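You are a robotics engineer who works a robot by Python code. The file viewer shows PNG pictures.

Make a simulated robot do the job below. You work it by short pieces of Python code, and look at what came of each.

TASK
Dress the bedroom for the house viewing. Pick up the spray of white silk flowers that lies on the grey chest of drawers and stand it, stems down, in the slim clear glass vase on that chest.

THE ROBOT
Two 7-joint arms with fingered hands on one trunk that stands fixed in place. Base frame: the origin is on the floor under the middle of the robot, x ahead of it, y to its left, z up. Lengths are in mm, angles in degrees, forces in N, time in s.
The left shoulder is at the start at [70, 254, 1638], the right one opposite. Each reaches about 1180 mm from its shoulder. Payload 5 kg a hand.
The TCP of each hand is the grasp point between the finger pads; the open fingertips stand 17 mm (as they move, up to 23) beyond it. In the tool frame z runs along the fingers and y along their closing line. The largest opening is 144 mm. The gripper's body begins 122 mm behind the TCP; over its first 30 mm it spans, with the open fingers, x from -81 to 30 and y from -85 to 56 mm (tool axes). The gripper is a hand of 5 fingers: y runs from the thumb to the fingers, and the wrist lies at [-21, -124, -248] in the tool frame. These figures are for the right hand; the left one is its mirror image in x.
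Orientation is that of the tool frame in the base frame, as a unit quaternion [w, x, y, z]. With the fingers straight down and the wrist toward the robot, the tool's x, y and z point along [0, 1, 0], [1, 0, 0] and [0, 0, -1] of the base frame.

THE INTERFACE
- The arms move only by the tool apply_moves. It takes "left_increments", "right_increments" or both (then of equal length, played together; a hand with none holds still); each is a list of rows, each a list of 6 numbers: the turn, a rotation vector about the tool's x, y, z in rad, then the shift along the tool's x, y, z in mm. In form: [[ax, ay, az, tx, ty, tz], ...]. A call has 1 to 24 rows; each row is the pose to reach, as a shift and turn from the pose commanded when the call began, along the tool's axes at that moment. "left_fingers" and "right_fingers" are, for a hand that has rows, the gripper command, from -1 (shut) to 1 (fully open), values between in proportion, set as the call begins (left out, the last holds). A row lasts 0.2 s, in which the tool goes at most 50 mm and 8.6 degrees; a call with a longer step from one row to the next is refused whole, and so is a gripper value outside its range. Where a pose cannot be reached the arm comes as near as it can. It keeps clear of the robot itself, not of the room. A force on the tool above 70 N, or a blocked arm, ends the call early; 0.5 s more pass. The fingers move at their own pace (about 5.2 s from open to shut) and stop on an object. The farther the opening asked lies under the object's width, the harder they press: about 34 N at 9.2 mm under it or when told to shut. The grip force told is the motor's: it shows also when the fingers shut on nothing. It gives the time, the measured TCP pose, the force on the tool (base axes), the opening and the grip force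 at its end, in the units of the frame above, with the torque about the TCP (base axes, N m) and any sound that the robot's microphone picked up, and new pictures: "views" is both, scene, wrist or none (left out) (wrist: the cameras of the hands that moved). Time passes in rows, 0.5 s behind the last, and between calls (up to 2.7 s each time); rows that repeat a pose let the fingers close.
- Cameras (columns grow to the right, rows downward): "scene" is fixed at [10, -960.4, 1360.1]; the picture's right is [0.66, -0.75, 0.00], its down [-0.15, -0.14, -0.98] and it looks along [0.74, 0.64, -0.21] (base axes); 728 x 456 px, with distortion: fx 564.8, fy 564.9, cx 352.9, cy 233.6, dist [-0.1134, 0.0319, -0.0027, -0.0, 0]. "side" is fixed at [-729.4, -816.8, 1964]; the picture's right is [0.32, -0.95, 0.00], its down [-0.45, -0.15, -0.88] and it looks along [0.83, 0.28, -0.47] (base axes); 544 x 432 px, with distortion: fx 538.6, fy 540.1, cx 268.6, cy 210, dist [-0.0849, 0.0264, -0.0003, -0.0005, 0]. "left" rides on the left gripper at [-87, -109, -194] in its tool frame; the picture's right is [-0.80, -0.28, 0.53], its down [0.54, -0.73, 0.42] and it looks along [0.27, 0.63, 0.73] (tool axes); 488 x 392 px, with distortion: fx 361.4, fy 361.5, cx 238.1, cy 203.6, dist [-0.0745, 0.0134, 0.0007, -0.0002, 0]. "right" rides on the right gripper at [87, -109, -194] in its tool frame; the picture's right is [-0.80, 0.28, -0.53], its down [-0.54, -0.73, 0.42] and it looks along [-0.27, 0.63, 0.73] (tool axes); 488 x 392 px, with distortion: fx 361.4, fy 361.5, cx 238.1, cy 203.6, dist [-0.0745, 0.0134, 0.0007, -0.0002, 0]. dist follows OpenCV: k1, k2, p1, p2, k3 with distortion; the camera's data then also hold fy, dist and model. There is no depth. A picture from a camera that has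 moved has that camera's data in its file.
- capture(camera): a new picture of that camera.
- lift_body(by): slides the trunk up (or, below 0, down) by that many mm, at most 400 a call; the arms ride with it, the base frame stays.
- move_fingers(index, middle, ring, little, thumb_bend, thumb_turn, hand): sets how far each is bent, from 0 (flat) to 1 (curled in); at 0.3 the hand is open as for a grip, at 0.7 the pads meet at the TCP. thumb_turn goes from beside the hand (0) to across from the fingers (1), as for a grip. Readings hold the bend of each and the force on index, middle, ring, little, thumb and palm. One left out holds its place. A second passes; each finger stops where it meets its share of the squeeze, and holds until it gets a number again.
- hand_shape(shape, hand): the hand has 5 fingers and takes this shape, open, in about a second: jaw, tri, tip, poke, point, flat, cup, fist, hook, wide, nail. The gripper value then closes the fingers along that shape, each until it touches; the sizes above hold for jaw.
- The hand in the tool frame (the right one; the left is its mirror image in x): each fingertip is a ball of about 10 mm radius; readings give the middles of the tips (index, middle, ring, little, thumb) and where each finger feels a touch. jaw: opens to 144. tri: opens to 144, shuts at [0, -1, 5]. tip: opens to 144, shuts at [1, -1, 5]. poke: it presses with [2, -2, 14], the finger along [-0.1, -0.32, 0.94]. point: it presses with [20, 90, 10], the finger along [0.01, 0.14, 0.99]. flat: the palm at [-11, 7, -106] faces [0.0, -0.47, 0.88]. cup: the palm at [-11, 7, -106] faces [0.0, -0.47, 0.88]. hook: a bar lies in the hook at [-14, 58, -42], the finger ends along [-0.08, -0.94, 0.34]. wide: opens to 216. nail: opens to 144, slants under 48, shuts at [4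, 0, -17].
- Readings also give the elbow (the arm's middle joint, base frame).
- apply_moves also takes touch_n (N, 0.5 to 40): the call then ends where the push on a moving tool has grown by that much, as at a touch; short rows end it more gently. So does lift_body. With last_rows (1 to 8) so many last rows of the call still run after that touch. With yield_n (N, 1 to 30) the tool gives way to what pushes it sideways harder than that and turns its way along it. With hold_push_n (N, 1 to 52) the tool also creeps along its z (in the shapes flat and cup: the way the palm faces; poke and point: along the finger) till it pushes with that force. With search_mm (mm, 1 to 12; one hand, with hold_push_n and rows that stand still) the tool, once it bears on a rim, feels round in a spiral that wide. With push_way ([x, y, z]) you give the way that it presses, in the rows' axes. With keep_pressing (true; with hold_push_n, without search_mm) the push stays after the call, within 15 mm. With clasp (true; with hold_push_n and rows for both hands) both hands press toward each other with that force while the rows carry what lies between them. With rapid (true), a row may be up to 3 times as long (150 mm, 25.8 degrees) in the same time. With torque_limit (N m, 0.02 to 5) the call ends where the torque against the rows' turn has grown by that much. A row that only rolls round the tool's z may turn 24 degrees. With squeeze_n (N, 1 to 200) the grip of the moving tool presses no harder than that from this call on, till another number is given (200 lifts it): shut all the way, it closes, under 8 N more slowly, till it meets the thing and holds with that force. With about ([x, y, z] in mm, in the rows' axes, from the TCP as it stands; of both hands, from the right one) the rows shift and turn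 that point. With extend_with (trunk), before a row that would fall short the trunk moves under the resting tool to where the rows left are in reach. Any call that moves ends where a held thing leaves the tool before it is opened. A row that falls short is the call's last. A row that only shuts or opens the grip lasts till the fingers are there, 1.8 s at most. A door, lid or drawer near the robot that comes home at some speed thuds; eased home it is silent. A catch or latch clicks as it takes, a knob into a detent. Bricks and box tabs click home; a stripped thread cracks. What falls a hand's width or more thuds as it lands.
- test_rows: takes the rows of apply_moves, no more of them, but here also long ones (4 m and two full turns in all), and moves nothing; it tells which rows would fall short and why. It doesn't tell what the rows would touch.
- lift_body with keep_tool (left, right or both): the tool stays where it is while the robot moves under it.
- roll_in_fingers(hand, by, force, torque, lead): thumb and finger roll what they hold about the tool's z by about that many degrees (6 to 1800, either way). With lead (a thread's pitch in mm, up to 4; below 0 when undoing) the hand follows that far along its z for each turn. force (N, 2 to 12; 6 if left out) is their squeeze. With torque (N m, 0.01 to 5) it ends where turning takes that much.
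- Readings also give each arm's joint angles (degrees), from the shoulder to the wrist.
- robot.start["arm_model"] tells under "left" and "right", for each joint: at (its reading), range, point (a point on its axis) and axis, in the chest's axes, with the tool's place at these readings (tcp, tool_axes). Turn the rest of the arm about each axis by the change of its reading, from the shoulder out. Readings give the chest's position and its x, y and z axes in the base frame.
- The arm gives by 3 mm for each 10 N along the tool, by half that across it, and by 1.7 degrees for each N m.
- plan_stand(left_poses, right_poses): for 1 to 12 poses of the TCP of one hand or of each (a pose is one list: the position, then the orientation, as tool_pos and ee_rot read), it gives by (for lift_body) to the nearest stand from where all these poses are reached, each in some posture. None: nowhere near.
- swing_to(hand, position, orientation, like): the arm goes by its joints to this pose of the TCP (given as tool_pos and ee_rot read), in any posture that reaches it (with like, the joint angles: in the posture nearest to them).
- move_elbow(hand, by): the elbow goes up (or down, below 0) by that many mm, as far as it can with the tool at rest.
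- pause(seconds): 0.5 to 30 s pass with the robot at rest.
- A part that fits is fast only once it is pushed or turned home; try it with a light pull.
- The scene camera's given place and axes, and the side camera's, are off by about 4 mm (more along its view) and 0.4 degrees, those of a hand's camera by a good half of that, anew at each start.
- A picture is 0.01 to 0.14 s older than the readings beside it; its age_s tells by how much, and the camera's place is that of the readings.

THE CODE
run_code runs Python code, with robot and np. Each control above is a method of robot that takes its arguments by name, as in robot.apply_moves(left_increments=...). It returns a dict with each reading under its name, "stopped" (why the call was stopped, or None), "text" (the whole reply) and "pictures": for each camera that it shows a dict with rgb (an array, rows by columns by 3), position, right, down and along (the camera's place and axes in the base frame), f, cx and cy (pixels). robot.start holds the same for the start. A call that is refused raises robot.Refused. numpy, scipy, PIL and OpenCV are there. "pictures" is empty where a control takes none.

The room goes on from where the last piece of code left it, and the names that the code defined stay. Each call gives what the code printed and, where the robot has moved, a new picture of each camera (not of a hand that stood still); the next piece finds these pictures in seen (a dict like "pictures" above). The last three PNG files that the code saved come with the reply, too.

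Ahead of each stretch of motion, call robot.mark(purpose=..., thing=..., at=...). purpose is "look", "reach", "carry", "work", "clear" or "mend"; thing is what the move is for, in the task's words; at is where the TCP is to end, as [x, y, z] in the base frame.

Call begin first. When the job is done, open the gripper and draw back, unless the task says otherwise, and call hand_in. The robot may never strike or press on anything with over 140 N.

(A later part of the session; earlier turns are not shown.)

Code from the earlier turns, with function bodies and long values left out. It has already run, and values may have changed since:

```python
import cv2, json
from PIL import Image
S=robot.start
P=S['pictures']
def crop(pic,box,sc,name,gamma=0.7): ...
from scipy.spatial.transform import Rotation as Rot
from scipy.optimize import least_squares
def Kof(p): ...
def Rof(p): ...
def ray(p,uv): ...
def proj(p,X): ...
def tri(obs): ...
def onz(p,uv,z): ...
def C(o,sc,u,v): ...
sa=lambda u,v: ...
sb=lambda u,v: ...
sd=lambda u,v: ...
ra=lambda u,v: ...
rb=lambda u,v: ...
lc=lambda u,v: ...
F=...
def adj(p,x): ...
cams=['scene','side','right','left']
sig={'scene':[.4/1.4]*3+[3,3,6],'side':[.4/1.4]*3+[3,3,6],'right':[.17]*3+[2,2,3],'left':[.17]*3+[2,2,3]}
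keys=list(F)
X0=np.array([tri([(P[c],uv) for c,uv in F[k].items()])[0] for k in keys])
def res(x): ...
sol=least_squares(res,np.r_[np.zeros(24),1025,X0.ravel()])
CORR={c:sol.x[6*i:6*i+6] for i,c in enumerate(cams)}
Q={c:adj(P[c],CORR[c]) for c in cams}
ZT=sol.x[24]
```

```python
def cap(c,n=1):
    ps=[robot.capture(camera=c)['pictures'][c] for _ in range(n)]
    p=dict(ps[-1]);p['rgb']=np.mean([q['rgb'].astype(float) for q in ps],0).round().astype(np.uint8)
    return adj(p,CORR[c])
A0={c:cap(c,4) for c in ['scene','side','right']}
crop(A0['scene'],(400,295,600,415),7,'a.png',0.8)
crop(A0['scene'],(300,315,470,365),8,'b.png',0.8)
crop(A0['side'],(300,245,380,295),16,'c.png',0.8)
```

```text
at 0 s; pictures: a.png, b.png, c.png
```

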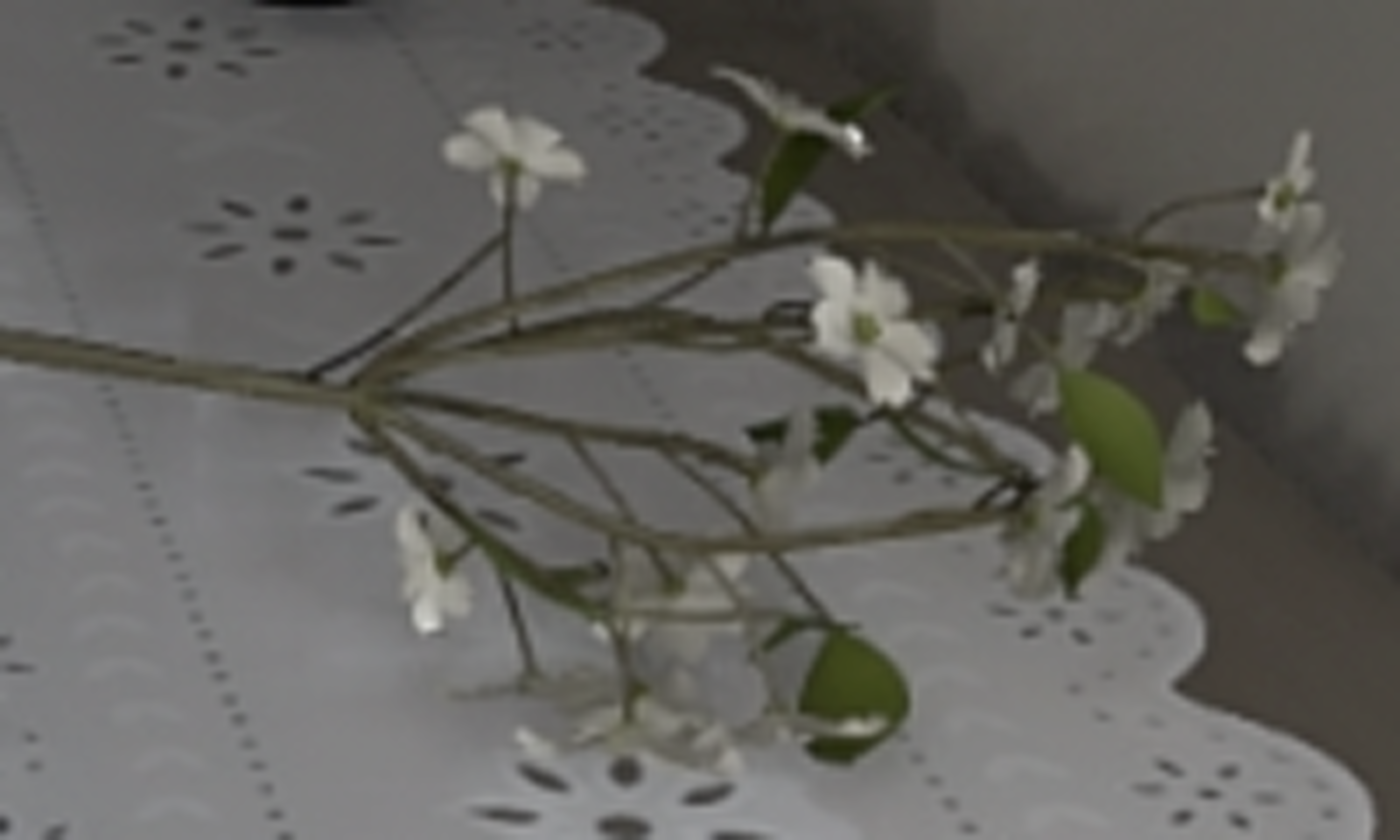

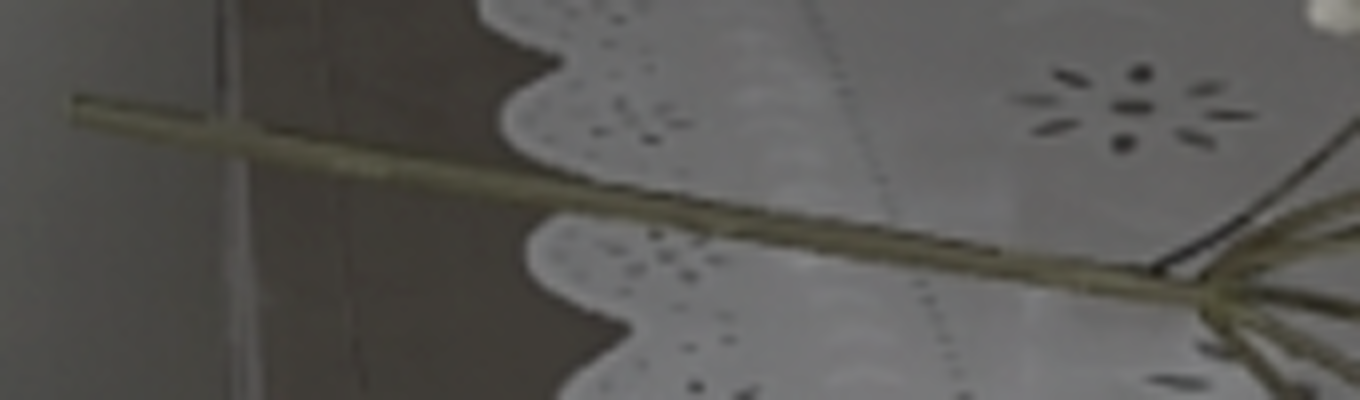

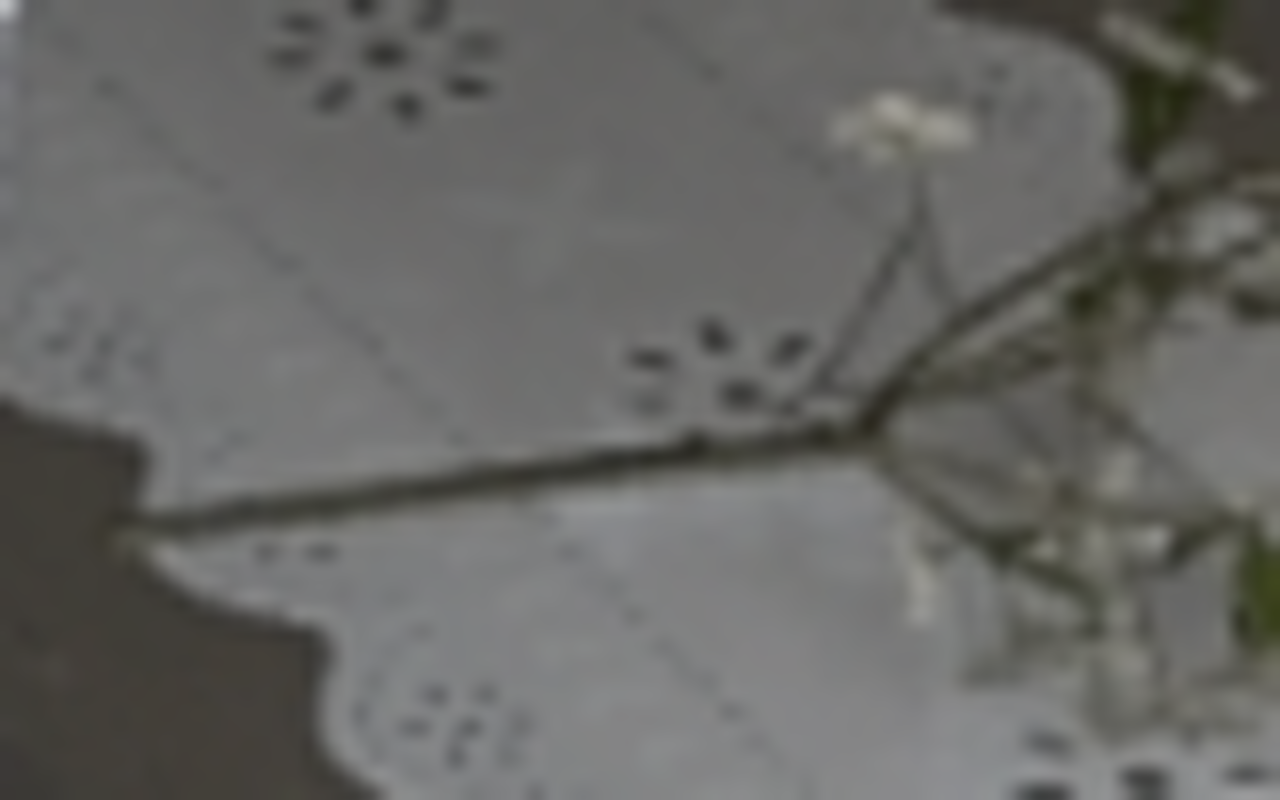

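```python
U=np.array([0.713,0.701,0]);V=np.array([0.701,-0.713,0])
for c,uv in [('side',C((160,370),10,835,415)),('side',C((160,370),10,300,612)),('left',C((360,220),7,460,305)),('left',C((360,220),7,312,900)),('left',C((360,220),7,528,440)),('side',C((160,370),10,843,505))]:
    X=onz(Q[c],uv,0);print(c,X,X@U,X@V)
VB=np.array([866.5,-279,ZT]);print('vase',VB@U,VB@V)
print('architrave',tri([(Q['left'],C((360,220),7,262,877)),(Q['side'],C((160,370),10,222,515))]))
E=np.array([416.28,-533.4,1126.56]);K=np.array([545.05,-639.49,1086.95])
d=(K-E)/np.linalg.norm(K-E);yv=np.cross([0,0,-1],d);yv/=np.linalg.norm(yv);zv=np.cross(d,yv)
RS=np.c_[d,yv,zv];print(RS,np.linalg.norm(K-E))
s7=lambda u,v:C((400,295),7,u,v);d16=lambda u,v:C((335,235),16,u,v)
FL={'up1':((511,168),(342,292)),'up2':((793,118),(618,215)),'mid':((866,328),(768,468)),'far':((1278,268),(1085,330)),'far2':((1285,195),(1085,262)),'leaf':((1112,435),(940,490)),'leaf2':((853,695),(730,755)),'low':((440,565),(365,720)),'near':((1020,520),(900,605)),'bot':((632,705),(555,845)),'tw':((503,237),(358,385)),'farr':((1185,470),(1010,510))}
FP={}
for k,(a,b) in FL.items():
    X,r=tri([(Q['scene'],s7(*a)),(Q['side'],d16(*b))]);FP[k]=X;print(k,X,(X-K)@RS,r)
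X,r=tri([(Q['scene'],s7(310,378)),(Q['side'],d16(255,548)),(Q['right'],ra(688,460))]);FP['twig']=X;print('twig',(X-K)@RS,r)
# stems: intersect right-camera rays with the planes through scene camera lines
def onplane(p,uv,p2,a,b):
    o2,d1=ray(p2,a);_,d2=ray(p2,b);n=np.cross(d1,d2);o,dd=ray(p,uv);return o+dd*((o2-o)@n)/(dd@n)
s8=lambda u,v:C((300,315),8,u,v)
for uv in [(148,790),(320,715),(500,645),(650,590),(750,552)]:
    print('straight',(onplane(Q['right'],ra(*uv),Q['scene'],s8(75,118),s8(1200,297))-K)@RS)
for uv in [(133,775),(170,735),(270,682),(400,617),(500,570),(600,540),(680,535),(750,540)]:
    print('bowed',(onplane(Q['right'],ra(*uv),Q['scene'],s8(75,106),s8(1200,288))-K)@RS)
print('bottle',onz(Q['scene'],sb(786,780),ZT),tri([(Q['scene'],sb(797,425)),(Q['right'],rb(1010,80))]))
```

```text
side [ 857.74 -154.94    0.  ] 502.9593765265479 711.7478280331289
side [676.43  27.75   0.  ] 501.74232387146697 454.39334517151843
left [ 883.91 -187.03    0.  ] 499.1193040991901 752.9737520020478
left [651.43  42.9    0.  ] 494.5431506371526 426.0659317099192
left [ 803.91 -175.59    0.  ] 450.0983810289885 688.7385428586617
side [ 811.01 -176.94    0.  ] 454.2144203532761 694.67540032688
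vase 422.23549999999994 806.3435
architrave (array([658.66,  51.07,  73.43]), array([ 0.06, -0.09, -0.14,  0.02]))
[[ 0.75 -0.64 -0.18]
 [-0.62 -0.77  0.15]
 [-0.23 -0.   -0.97]] 171.4810575544716
up1 [ 614.16 -629.36 1105.65] [ 41.31 -51.76 -29.03] [ 0.17 -0.2  -0.33  0.49]
up2 [ 632.33 -675.61 1120.78] [ 80.07 -27.62 -53.78] [ 0.2  -0.2  -0.42  0.52]
mid [ 583.99 -712.94 1105.79] [ 70.33  31.93 -36.06] [ 0.02 -0.02 -0.04  0.05]
far [ 638.86 -761.92 1111.38] [140.55  34.84 -58.47] [ 0.03 -0.03 -0.07  0.07]
far2 [ 644.54 -760.04 1122.27] [141.13  29.77 -69.81] [ 0.02 -0.01 -0.04  0.04]
leaf [ 626.42 -740.71 1079.59] [125.42  26.38 -22.21] [ 0.06 -0.06 -0.12  0.15]
leaf2 [ 595.22 -711.29 1033.96] [94.34 23.52 32.07] [ 0.12 -0.16 -0.24  0.42]
low [ 559.82 -649.2  1052.68] [25.01 -1.9  29.29] [ 0.03 -0.04 -0.05  0.1 ]
near [ 593.6  -738.37 1075.28] [100.33  45.44 -11.82] [ 0.05 -0.05 -0.1   0.14]
bot [ 559.93 -686.85 1037.81] [51.82 27.09 38.2 ] [-0.28  0.39  0.53 -1.06]
tw [ 598.19 -636.95 1098.64] [ 35.64 -35.75 -20.47] [-0.    0.    0.01 -0.01]
farr [ 628.48 -753.22 1075.98] [135.54  34.72 -20.9 ] [ 0.12 -0.12 -0.27  0.33]
twig [  0.82 -21.91   6.63] [-0.12  0.21 -1.77  1.47  1.32 -0.49]
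straight [-170.51    1.25    0.36]
straight [-131.69   -0.      0.9 ]
straight [-85.14  -0.06   1.02]
straight [-40.09   0.54   0.9 ]
straight [-5.44  0.75  0.9 ]
bowed [-172.6    -1.53   -0.39]
bowed [-161.77   -5.35    1.04]
bowed [-137.55   -7.87    2.06]
bowed [-102.7   -10.89    3.3 ]
bowed [-72.91 -12.97   4.18]
bowed [-43.3  -12.03   3.97]
bowed [-21.93  -7.48   2.41]
bowed [-4.46 -1.41  0.29]
bottle [ 904.27 -400.77 1024.57] (array([ 903.31, -401.78, 1126.96]), array([ 0.34, -0.46, -0.47,  0.25]))
at 0 s; pictures: none, as the robot has not moved
```

```python
from scipy.spatial.transform import Slerp
def q2R(q): return Rot.from_quat([q[1],q[2],q[3],q[0]]).as_matrix()
def R2q(R):
    q=Rot.from_matrix(R).as_quat();return [q[3],q[0],q[1],q[2]]
Rx=lambda a:Rot.from_euler('x',a,degrees=True).as_matrix()
Ry=lambda a:Rot.from_euler('y',a,degrees=True).as_matrix()
Rz=lambda a:Rot.from_euler('z',a,degrees=True).as_matrix()
def rows(p0,R0,poses): return [list(map(float,np.r_[Rot.from_matrix(R0.T@R).as_rotvec(),R0.T@(p-p0)])) for p,R in poses]
AM=S['arm_model']['right'];CP=np.array(S['chest position']);CA=np.array(S['chest axes']).T
def fk(q,CP=CP,CA=CA):
    R=np.eye(3);t=np.zeros(3);pts=[]
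    for i in range(7):
        a=np.array(AM['axis'][i]);a=a/np.linalg.norm(a);p=np.array(AM['point'][i]);pts.append(CA@(R@p+t)+CP)
        Ri=Rot.from_rotvec(a*np.radians(q[i]-AM['at'][i])).as_matrix()
        t=t+R@(p-Ri@p);R=R@Ri
    return CA@(R@np.array(AM['tcp'])+t)+CP,CA@R@np.array(AM['tool_axes']).T,pts
rng=np.array(AM['range'])
def ik(p,R,q0,w=0.05):
    def f(q):
        a,b,_=fk(q);return np.r_[a-p,300*Rot.from_matrix(b@R.T).as_rotvec(),w*(q-q0)]
    s=least_squares(f,np.clip(q0,rng[:,0]+.1,rng[:,1]-.1),bounds=(rng[:,0],rng[:,1]));return s.x,np.linalg.norm(s.fun[:6])
p0=np.array(S['right_tool_pos']);R0=q2R(S['right_ee_rot'])
def plan(roll,pitch,phi):
    Rrel=Rx(roll)@Ry(pitch);Rg=RS@Rrel
    pg=K+RS@np.array([-26,-4,1.5])
    zf=np.array([np.cos(np.radians(phi)),np.sin(np.radians(phi)),0]);xf=np.array([0,0,1.]);Rf=np.c_[xf,np.cross(zf,xf),zf]@Ry(pitch)
    return [(pg-Rg[:,2]*70,Rg),(pg,Rg),(pg+[0,0,90],Rg),(np.array([866.5,-279,1203+175.]),Rf),(np.array([866.5,-279,1203+35.]),Rf)]
for roll,pitch,phi in [(-18,-12,30),(-10,-12,30),(0,-12,30)]:
    W=plan(roll,pitch,phi);print(roll,pitch,phi,W[1][1][:,2],W[-1][1][:,2])
    q=np.array(AM['at']);pp,RR=p0,R0
    for p,R in W:
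        sl=Slerp([0,1],Rot.from_matrix([RR,R]))
        for s in np.linspace(0,1,9)[1:]: q,e=ik(pp+(p-pp)*s,sl(s).as_matrix(),q)
        print('  ',q,round(e,1),fk(q)[2][3],fk(q)[2][5]);pp,RR=p,R
    print(robot.test_rows(right_increments=rows(p0,R0,W))['text'])
```

```text
-18 -12 30 [-0.51  0.03 -0.86] [ 0.85  0.49 -0.21]
   [  80.74   50.08 -116.6    67.92   84.41 -115.    138.21] 0.0 [ 388.22 -592.58 1569.79] [ 745.76 -520.08 1335.81]
   [  75.9    50.61 -117.18   69.33   84.37 -110.15  141.26] 0.0 [ 378.13 -595.66 1543.71] [ 709.8  -517.85 1275.8 ]
   [  87.44   54.82 -122.59   78.21   87.72 -115.    142.81] 0.0 [ 363.26 -619.29 1605.5 ] [ 709.8  -517.85 1365.8 ]
   [ 49.64  54.84 -68.91 110.88 -16.69 -60.05 172.  ] 0.1 [ 304.54 -617.56 1455.3 ] [ 590.21 -294.96 1408.94]
   [ 27.82  44.39 -52.02  99.01 -33.48 -49.29 172.  ] 0.0 [ 254.82 -561.44 1334.75] [ 590.21 -294.98 1268.88]
every row is in reach
right fingertips at the last pose, as now bent (base frame): [[911.0, -345.0, 1248.0], [908.0, -348.0, 1224.0], [900.0, -354.0, 1202.0], [872.0, -366.0, 1186.0], [826.0, -205.0, 1240.0]]
-10 -12 30 [-0.44  0.14 -0.89] [ 0.85  0.49 -0.21]
   [  75.1    56.59 -102.95   71.53   80.19 -115.    136.51] 0.0 [ 345.2  -625.63 1556.36] [ 726.15 -553.87 1362.55]
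   [  70.08   56.37 -103.77   72.58   80.39 -109.82  139.56] 0.0 [ 338.14 -624.57 1531.67] [ 695.67 -544.14 1300.3 ]
   [  81.5    60.74 -109.51   80.6    84.39 -115.    141.14] 0.0 [ 323.62 -645.95 1587.89] [ 695.67 -544.14 1390.3 ]
   [ 49.63  54.84 -68.91 110.88 -16.69 -60.05 172.  ] 0.1 [ 304.53 -617.56 1455.29] [ 590.21 -294.96 1408.94]
   [ 27.82  44.39 -52.02  99.01 -33.48 -49.29 172.  ] 0.0 [ 254.82 -561.44 1334.75] [ 590.21 -294.98 1268.88]
every row is in reach
right fingertips at the last pose, as now bent (base frame): [[911.0, -345.0, 1248.0], [908.0, -348.0, 1224.0], [900.0, -354.0, 1202.0], [872.0, -366.0, 1186.0], [826.0, -205.0, 1240.0]]
0 -12 30 [-0.33  0.27 -0.9 ] [ 0.85  0.49 -0.21]
   [  62.54   62.68  -81.21   74.93   75.51 -115.    133.06] 0.0 [ 291.03 -653.68 1529.07] [ 697.18 -598.6  1388.22]
   [  57.62   61.66  -82.35   75.8    75.78 -109.65  136.27] 0.0 [ 286.58 -649.2  1506.12] [ 674.08 -579.54 1324.96]
   [  68.27   66.44  -87.91   83.     80.73 -115.    138.21] 0.0 [ 274.68 -668.8  1557.59] [ 674.08 -579.54 1414.96]
   [ 49.63  54.84 -68.91 110.88 -16.69 -60.05 172.  ] 0.1 [ 304.53 -617.55 1455.28] [ 590.21 -294.97 1408.93]
   [ 27.82  44.39 -52.02  99.01 -33.48 -49.29 172.  ] 0.0 [ 254.82 -561.44 1334.75] [ 590.21 -294.98 1268.88]
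every row is in reach
right fingertips at the last pose, as now bent (base frame): [[911.0, -345.0, 1248.0], [908.0, -348.0, 1224.0], [900.0, -354.0, 1202.0], [872.0, -366.0, 1186.0], [826.0, -205.0, 1240.0]]
at 0 s; pictures: scene, side
```

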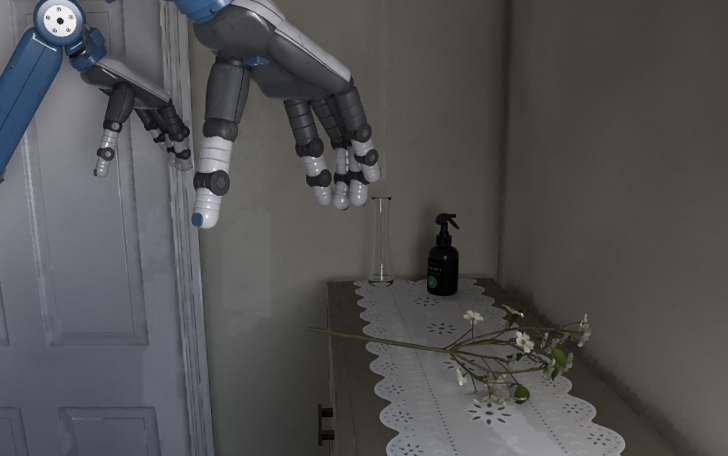

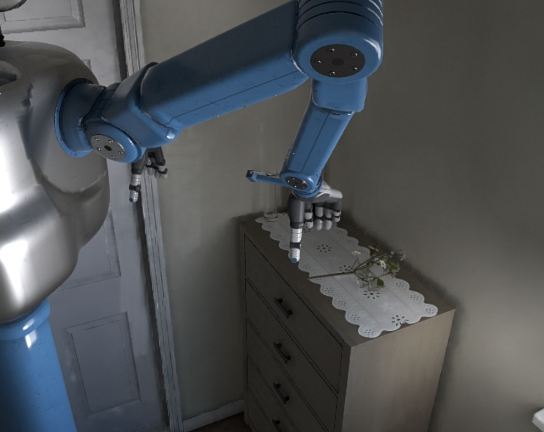

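```python
ROLL,PITCH=-12,-10
Rg=RS@Rx(ROLL)@Ry(PITCH)
G=K+RS@np.array([-26,-4,1.5])      # middle of the two stems at the grip
pg=G+Rg[:,2]*2
robot.mark(purpose='reach',thing='spray of white silk flowers',at=[float(v) for v in pg])
r=robot.hand_shape(shape='tri',hand='right')
print(r['text'])
print('cam',(pg+Rg@[87,-109,-194]),(pg+Rg@[87,-109,-194])@V,(pg+Rg@[87,-109,-274])@V)
```

```text
time_s: 0.9
left_tool_pos: [509.8, -16.8, 1274.7]
left_ee_rot: [-0.002, 0.707, 0.707, -0.001]
left_force: [0.0, 0.7, -0.1]
left_torque: [0.03, -0.02, 0.04]
left_opening: 143.6
left_finger_force: 0.2
left_shape: jaw
left_bend: [0.3, 0.3, 0.3, 0.3, 0.3, 0.97]
left_finger forces: [0.0, 0.0, 0.0, 0.0, 0.0, 0.0]
left_fingertips: [[-9.2, 80.5, 5.2], [16.4, 81.5, 5.6], [38.5, 82.8, 0.8], [61.4, 79.6, -27.6], [-0.2, -82.7, 3.5]]
left_joint angles: [11.4, -3.9, -39.5, 134.6, -20.8, -115.0, 26.4]
left_elbow: [186.8, 198.4, 1189.6]
right_tool_pos: [371.4, -533.3, 1275.0]
right_ee_rot: [-0.002, 0.707, 0.707, 0.0]
right_force: [0.0, 0.5, 1.5]
right_torque: [-0.02, -0.03, -0.01]
right_opening: 143.1
right_finger_force: 0.1
right_shape: tri
right_bend: [0.3, 0.3, 0.94, 0.93, 0.31, 0.97]
right_finger forces: [0.0, 0.0, 0.1, 0.0, 0.0, 0.1]
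right_fingertips: [[12.0, 80.7, 5.2], [-13.3, 81.5, 5.6], [-36.0, -10.0, -74.4], [-51.7, -13.5, -79.8], [-1.1, -83.1, 3.0]]
right_joint angles: [27.0, 123.4, -71.6, 141.9, 16.1, -19.7, 84.9]
right_elbow: [-23.8, -663.6, 1850.0]
trunk travel left (down, up): [-736.0, 204.0]
chest position: [4.4, -4.7, 1637.2]
chest axes: [[1.0, 0.0, -0.0024], [0.0, 1.0, 0.0028], [0.0024, -0.0028, 1.0]]
cam [ 734.27 -605.19 1207.53] 946.2240145356386 975.6529298807808
at 1 s; pictures: scene, side
```

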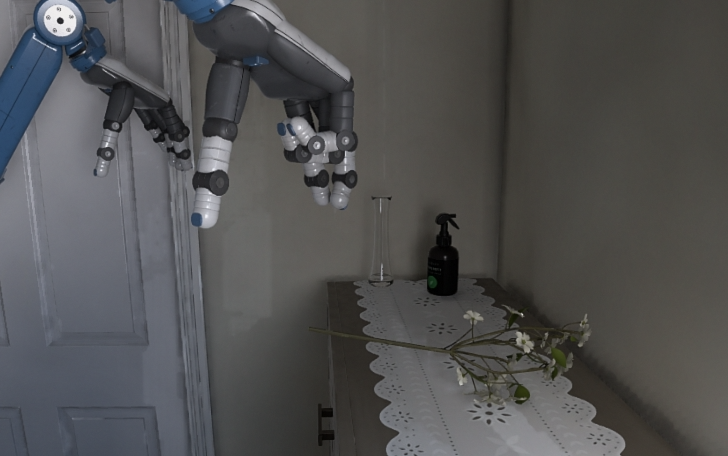

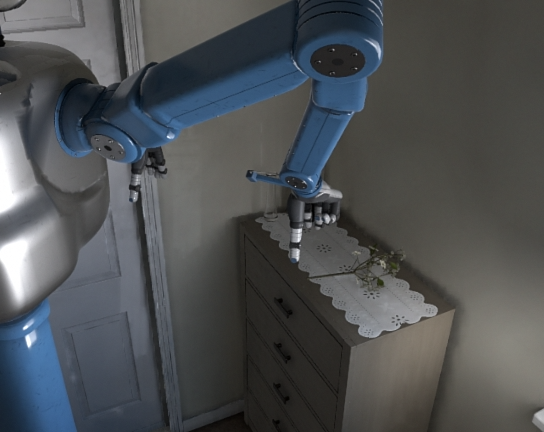

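```python
G=K+RS@np.array([-28,-4.2,1.8]);pg=G+Rg[:,2]*2
cur=[p0.copy(),np.array([[0,1,0],[1,0,0],[0,0,-1.]])]
def ease(n,a=0.2):
    t=(np.arange(n)+.5)/n;v=np.minimum(1,np.minimum(t,1-t)/a);return np.cumsum(v)/v.sum()
def go(poses,**kw):
    r=robot.apply_moves(right_increments=rows(cur[0],cur[1],poses),**kw)
    if r['stopped']: cur[:]=[np.array(r['right_tool_pos']),q2R(r['right_ee_rot'])]
    else: cur[:]=[np.array(poses[-1][0]),poses[-1][1]]
    show(r);print('err',np.array(r['right_tool_pos'])-poses[-1][0],np.degrees(Rot.from_matrix(q2R(r['right_ee_rot'])@poses[-1][1].T).as_rotvec()))
    return r
def show(r):
    print('stopped',r['stopped'])
    print('\n'.join(l for l in r['text'].split('\n') if not l.startswith('left_') and not l.startswith('chest axes')))
pre=pg-Rg[:,2]*65
n=22;sl=Slerp([0,1],Rot.from_matrix([cur[1],Rg]))
c1=pre-Rg[:,2]*70
path=[((1-s)**2*cur[0]+2*s*(1-s)*c1+s*s*pre,sl(s).as_matrix()) for s in np.clip(ease(n,.18),0,1)]
obs=np.array(list(FP.values())+[E+(K-E)*t for t in np.linspace(0,1,12)])
cl=[]
for i,(p,R) in enumerate(path):
    o=max(44,144-27*.2*i)/2+10
    pts=np.array([p+R@v for v in ([12,o,10],[-13,o,10],[0,-o,10],[87,-109,-194],[-60,30,-30])])
    cl.append((round(np.linalg.norm(pts[:,None]-obs,axis=2).min()),round((pts@V).max())))
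print(cl)
t=robot.test_rows(right_increments=rows(cur[0],cur[1],path))['text'];print(t)
if t.startswith('every row') and min(c[0] for c in cl)>40:
    r=go(path,right_fingers=44/72-1)
```

```text
[(143, 711), (142, 720), (140, 736), (137, 756), (129, 777), (116, 795), (107, 810), (102, 823), (101, 834), (99, 844), (98, 853), (97, 859), (95, 863), (91, 865), (86, 865), (82, 883), (77, 907), (70, 930), (64, 948), (60, 960), (58, 966), (57, 968)]
every row is in reach
right fingertips at the last pose, as now bent (base frame): [[511.0, -694.0, 1157.0], [493.0, -679.0, 1166.0], [566.0, -600.0, 1229.0], [559.0, -588.0, 1239.0], [599.0, -558.0, 1130.0]]
stopped None
time_s: 6.9
right_tool_pos: [551.1, -622.4, 1150.2]
right_ee_rot: [0.03, 0.918, -0.324, -0.225]
right_force: [-0.1, 0.2, 0.0]
right_torque: [-0.01, -0.02, -0.02]
right_opening: 43.7
right_finger_force: 0.1
right_shape: tri
right_bend: [0.58, 0.58, 0.95, 0.96, 0.58, 1.0]
right_finger forces: [0.1, 0.0, 0.1, 0.0, 0.1, 0.1]
right_fingertips: [[12.1, 32.3, 5.3], [-12.3, 32.4, 5.8], [-35.8, -10.4, -79.3], [-52.2, -11.4, -87.8], [-0.1, -32.5, 3.9]]
right_joint angles: [75.4, 57.5, -103.7, 76.2, 79.3, -115.6, 141.0]
right_elbow: [340.2, -627.2, 1560.2]
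right joints allow a turn about the tool's z of: [50.0, -280.0]
trunk travel left (down, up): [-736.0, 204.0]
chest position: [7.3, -4.6, 1637.1]
err [-2.51  1.99  2.01] [0.1  0.01 0.22]
at 7 s; pictures: scene, right, side
```

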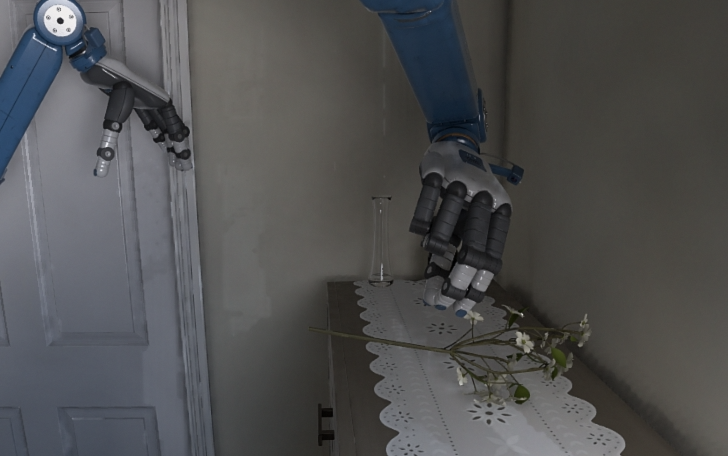

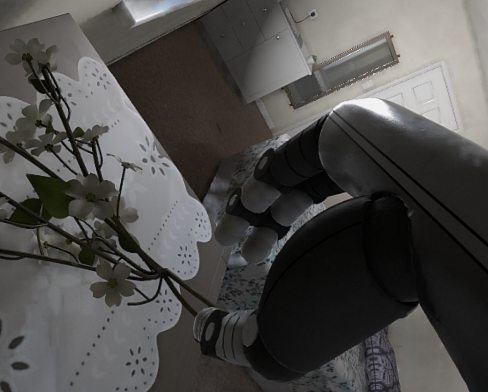

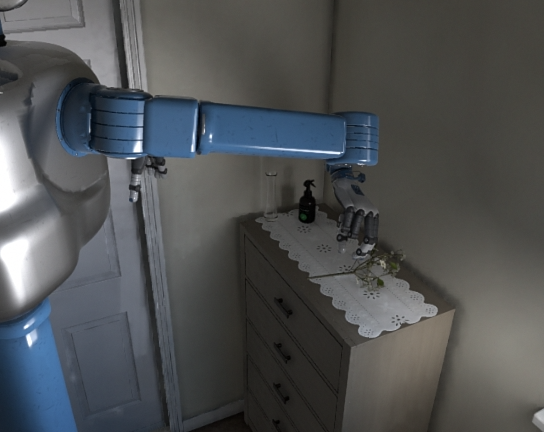

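```python
A1={c:cap(c,3) for c in ['scene','side','right']}
def over(pic,box,sc,name,pts,gamma=0.6):
    im=pic['rgb'][box[1]:box[3],box[0]:box[2]];im=(255*(im/255.)**gamma).astype(np.uint8)
    im=cv2.resize(im,None,fx=sc,fy=sc,interpolation=cv2.INTER_CUBIC)
    for X,col in pts:
        for uv in np.atleast_2d(proj(pic,X)):
            cv2.circle(im,(int((uv[0]-box[0]+.5)*sc),int((uv[1]-box[1]+.5)*sc)),4,col,1)
    Image.fromarray(im).save(name)
rr=robot.capture(camera='right');print({k:v for k,v in rr.items() if k.startswith('right_t') or k=='right_ee_rot'}, A1['right']['position'])
pm=np.array(r['right_tool_pos']);Rm=q2R(r['right_ee_rot'])
tips=pm+np.array(r['right_fingertips'])[[0,1,4]]@Rm.T
ST=np.array([[x,.4,.9] for x in (-171,-130,-85,-40,-20,0)]);BW=np.array([[-161.77,-5.35,1.04],[-137.55,-7.87,2.06],[-102.7,-10.89,3.3],[-72.91,-12.97,4.18],[-43.3,-12.03,3.97],[-21.93,-7.48,2.41]])
pts=[(tips,(255,0,0)),(K+ST@RS.T,(0,255,255)),(K+BW@RS.T,(255,255,0)),(np.array(list(FP.values())),(255,0,255))]
over(A1['right'],(80,200,300,370),6,'a.png',pts,0.5)
over(A1['scene'],(390,240,530,390),8,'b.png',pts)
over(A1['side'],(250,160,300,230),16,'c.png',[(np.array([[866.5,-279,1203],[866.5,-279,1025]]),(255,0,0))])
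```

```text
{} [ 759.44 -606.38 1269.17]
at 7 s; pictures: a.png, b.png, c.png
```

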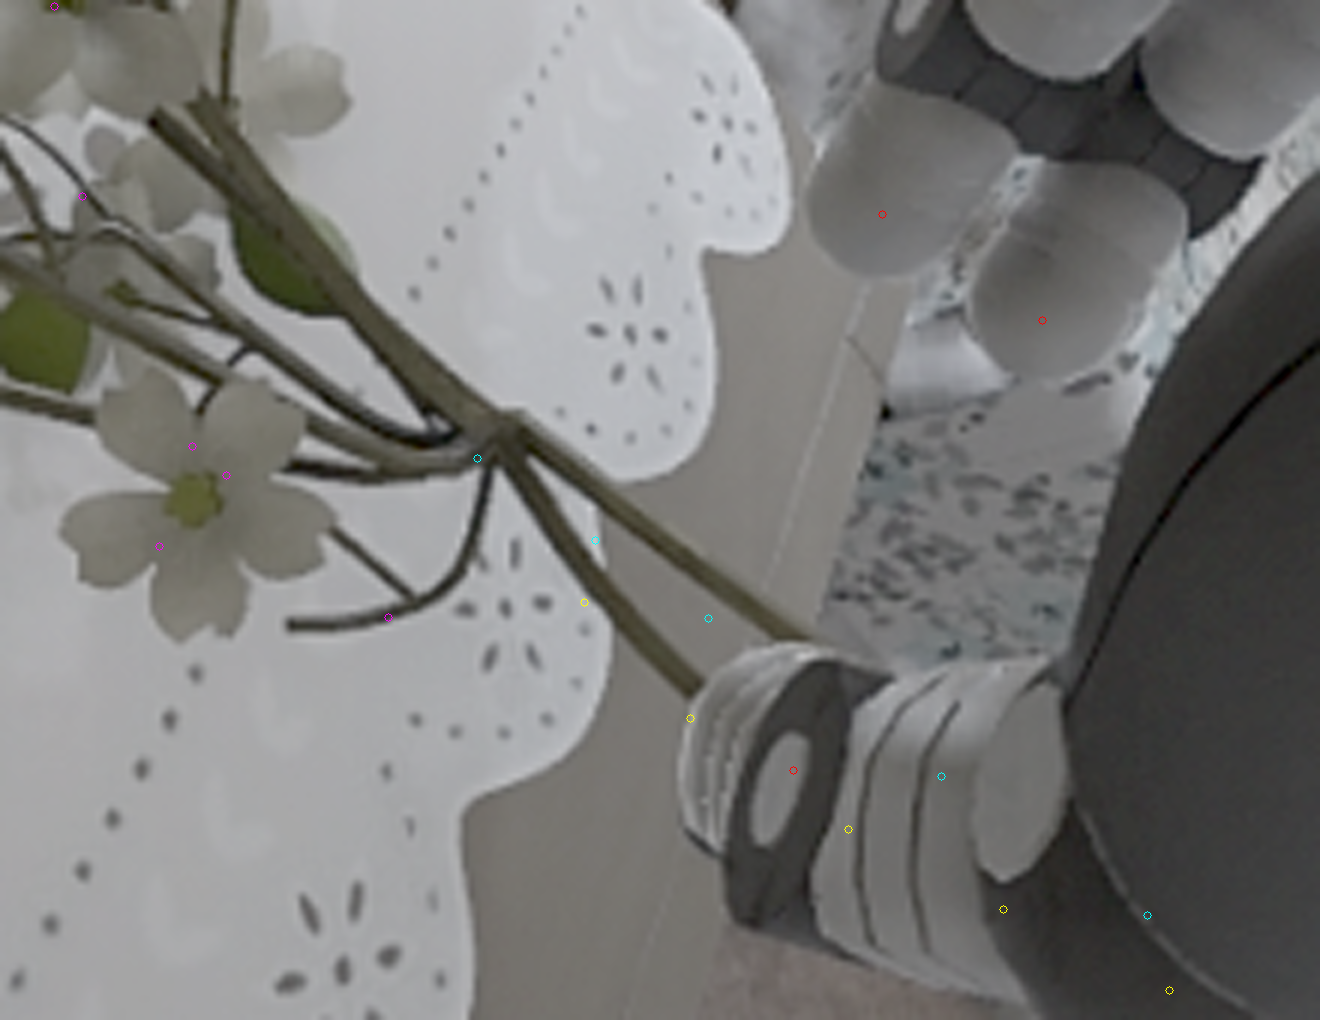

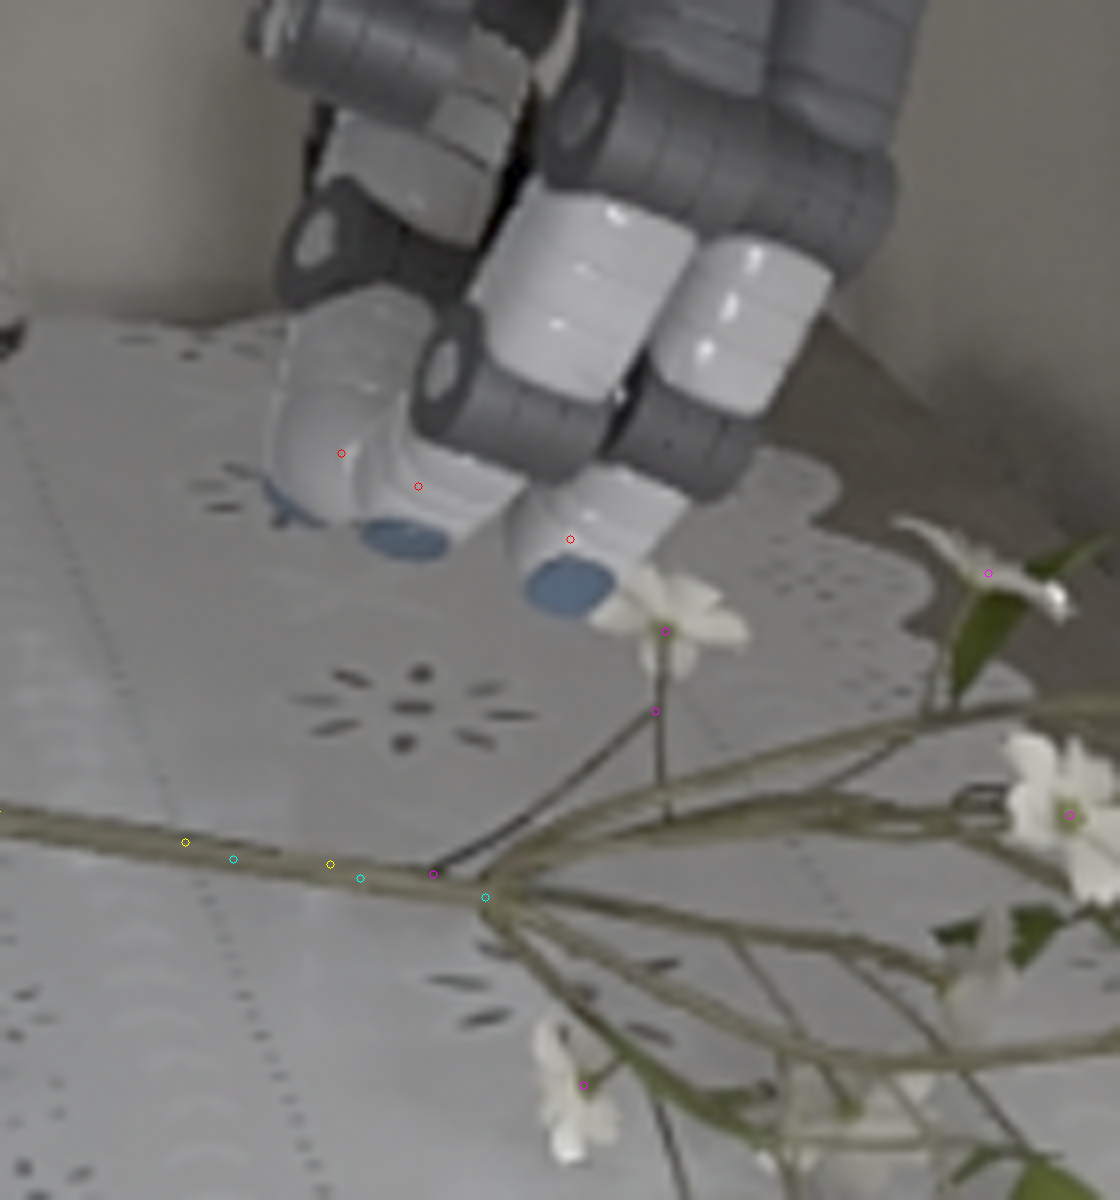

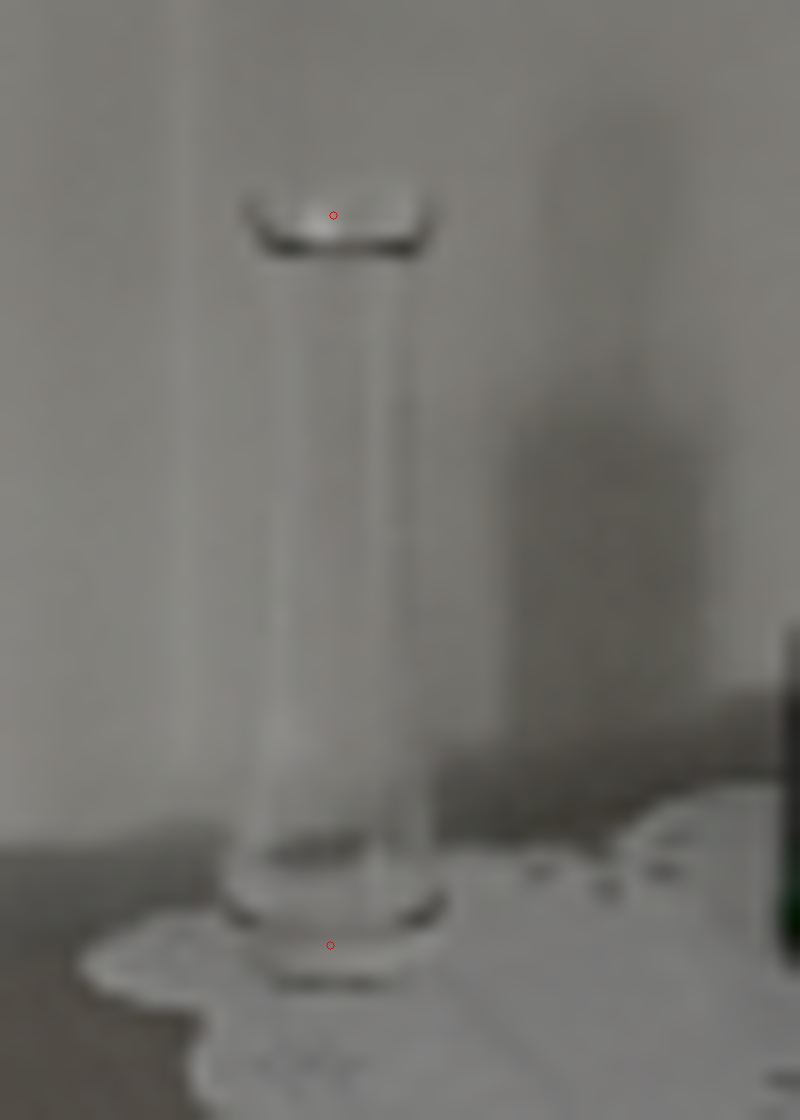

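```python
RAW=dict(P);RAW['right1']=robot.capture(camera='right')['pictures']['right']
r6=lambda u,v:C((80,200),6,u,v);s8b=lambda u,v:C((390,240),8,u,v)
for uv in [(342,969),(506,607),(630,333),(726,123)]: print(onz(A1['right'],r6(*uv),ZT))
print(RAW['right1']['position'],pm+Rm@[87,-109,-194],P['right']['position'],p0+R0@[87,-109,-194])
print(Rm.T@(RAW['right1']['position']-pm),R0.T@(P['right']['position']-p0))
print(Rof(RAW['right1'])@Rm*100,Rof(P['right'])@R0*100)
crop(A1['right'],(0,30,240,392),4,'a.png',0.6)
crop(A1['right'],(195,190,305,290),10,'b.png',0.6)
crop(A0['scene'],(170,140,390,240),6,'c.png',0.9)
```

```text
[ 519.15 -578.43 1024.57]
[ 471.15 -625.73 1024.57]
[ 423.21 -673.2  1024.57]
[ 375.67 -720.06 1024.57]
[ 759.2 -606.5 1268.6] [ 758.4  -607.08 1268.  ] [ 262.5 -447.2 1469. ] [ 262.77 -446.67 1469.28]
[  86.96 -109.8  -194.83] [  86.47 -109.27 -193.72]
[[-79.46  28.34 -53.69]
 [-54.42 -72.46  42.28]
 [-26.92  62.81  73.01]] [[-79.64  28.34 -53.43]
 [-54.25 -72.53  42.38]
 [-26.74  62.74  73.13]]
at 7 s; pictures: a.png, b.png, c.png
```

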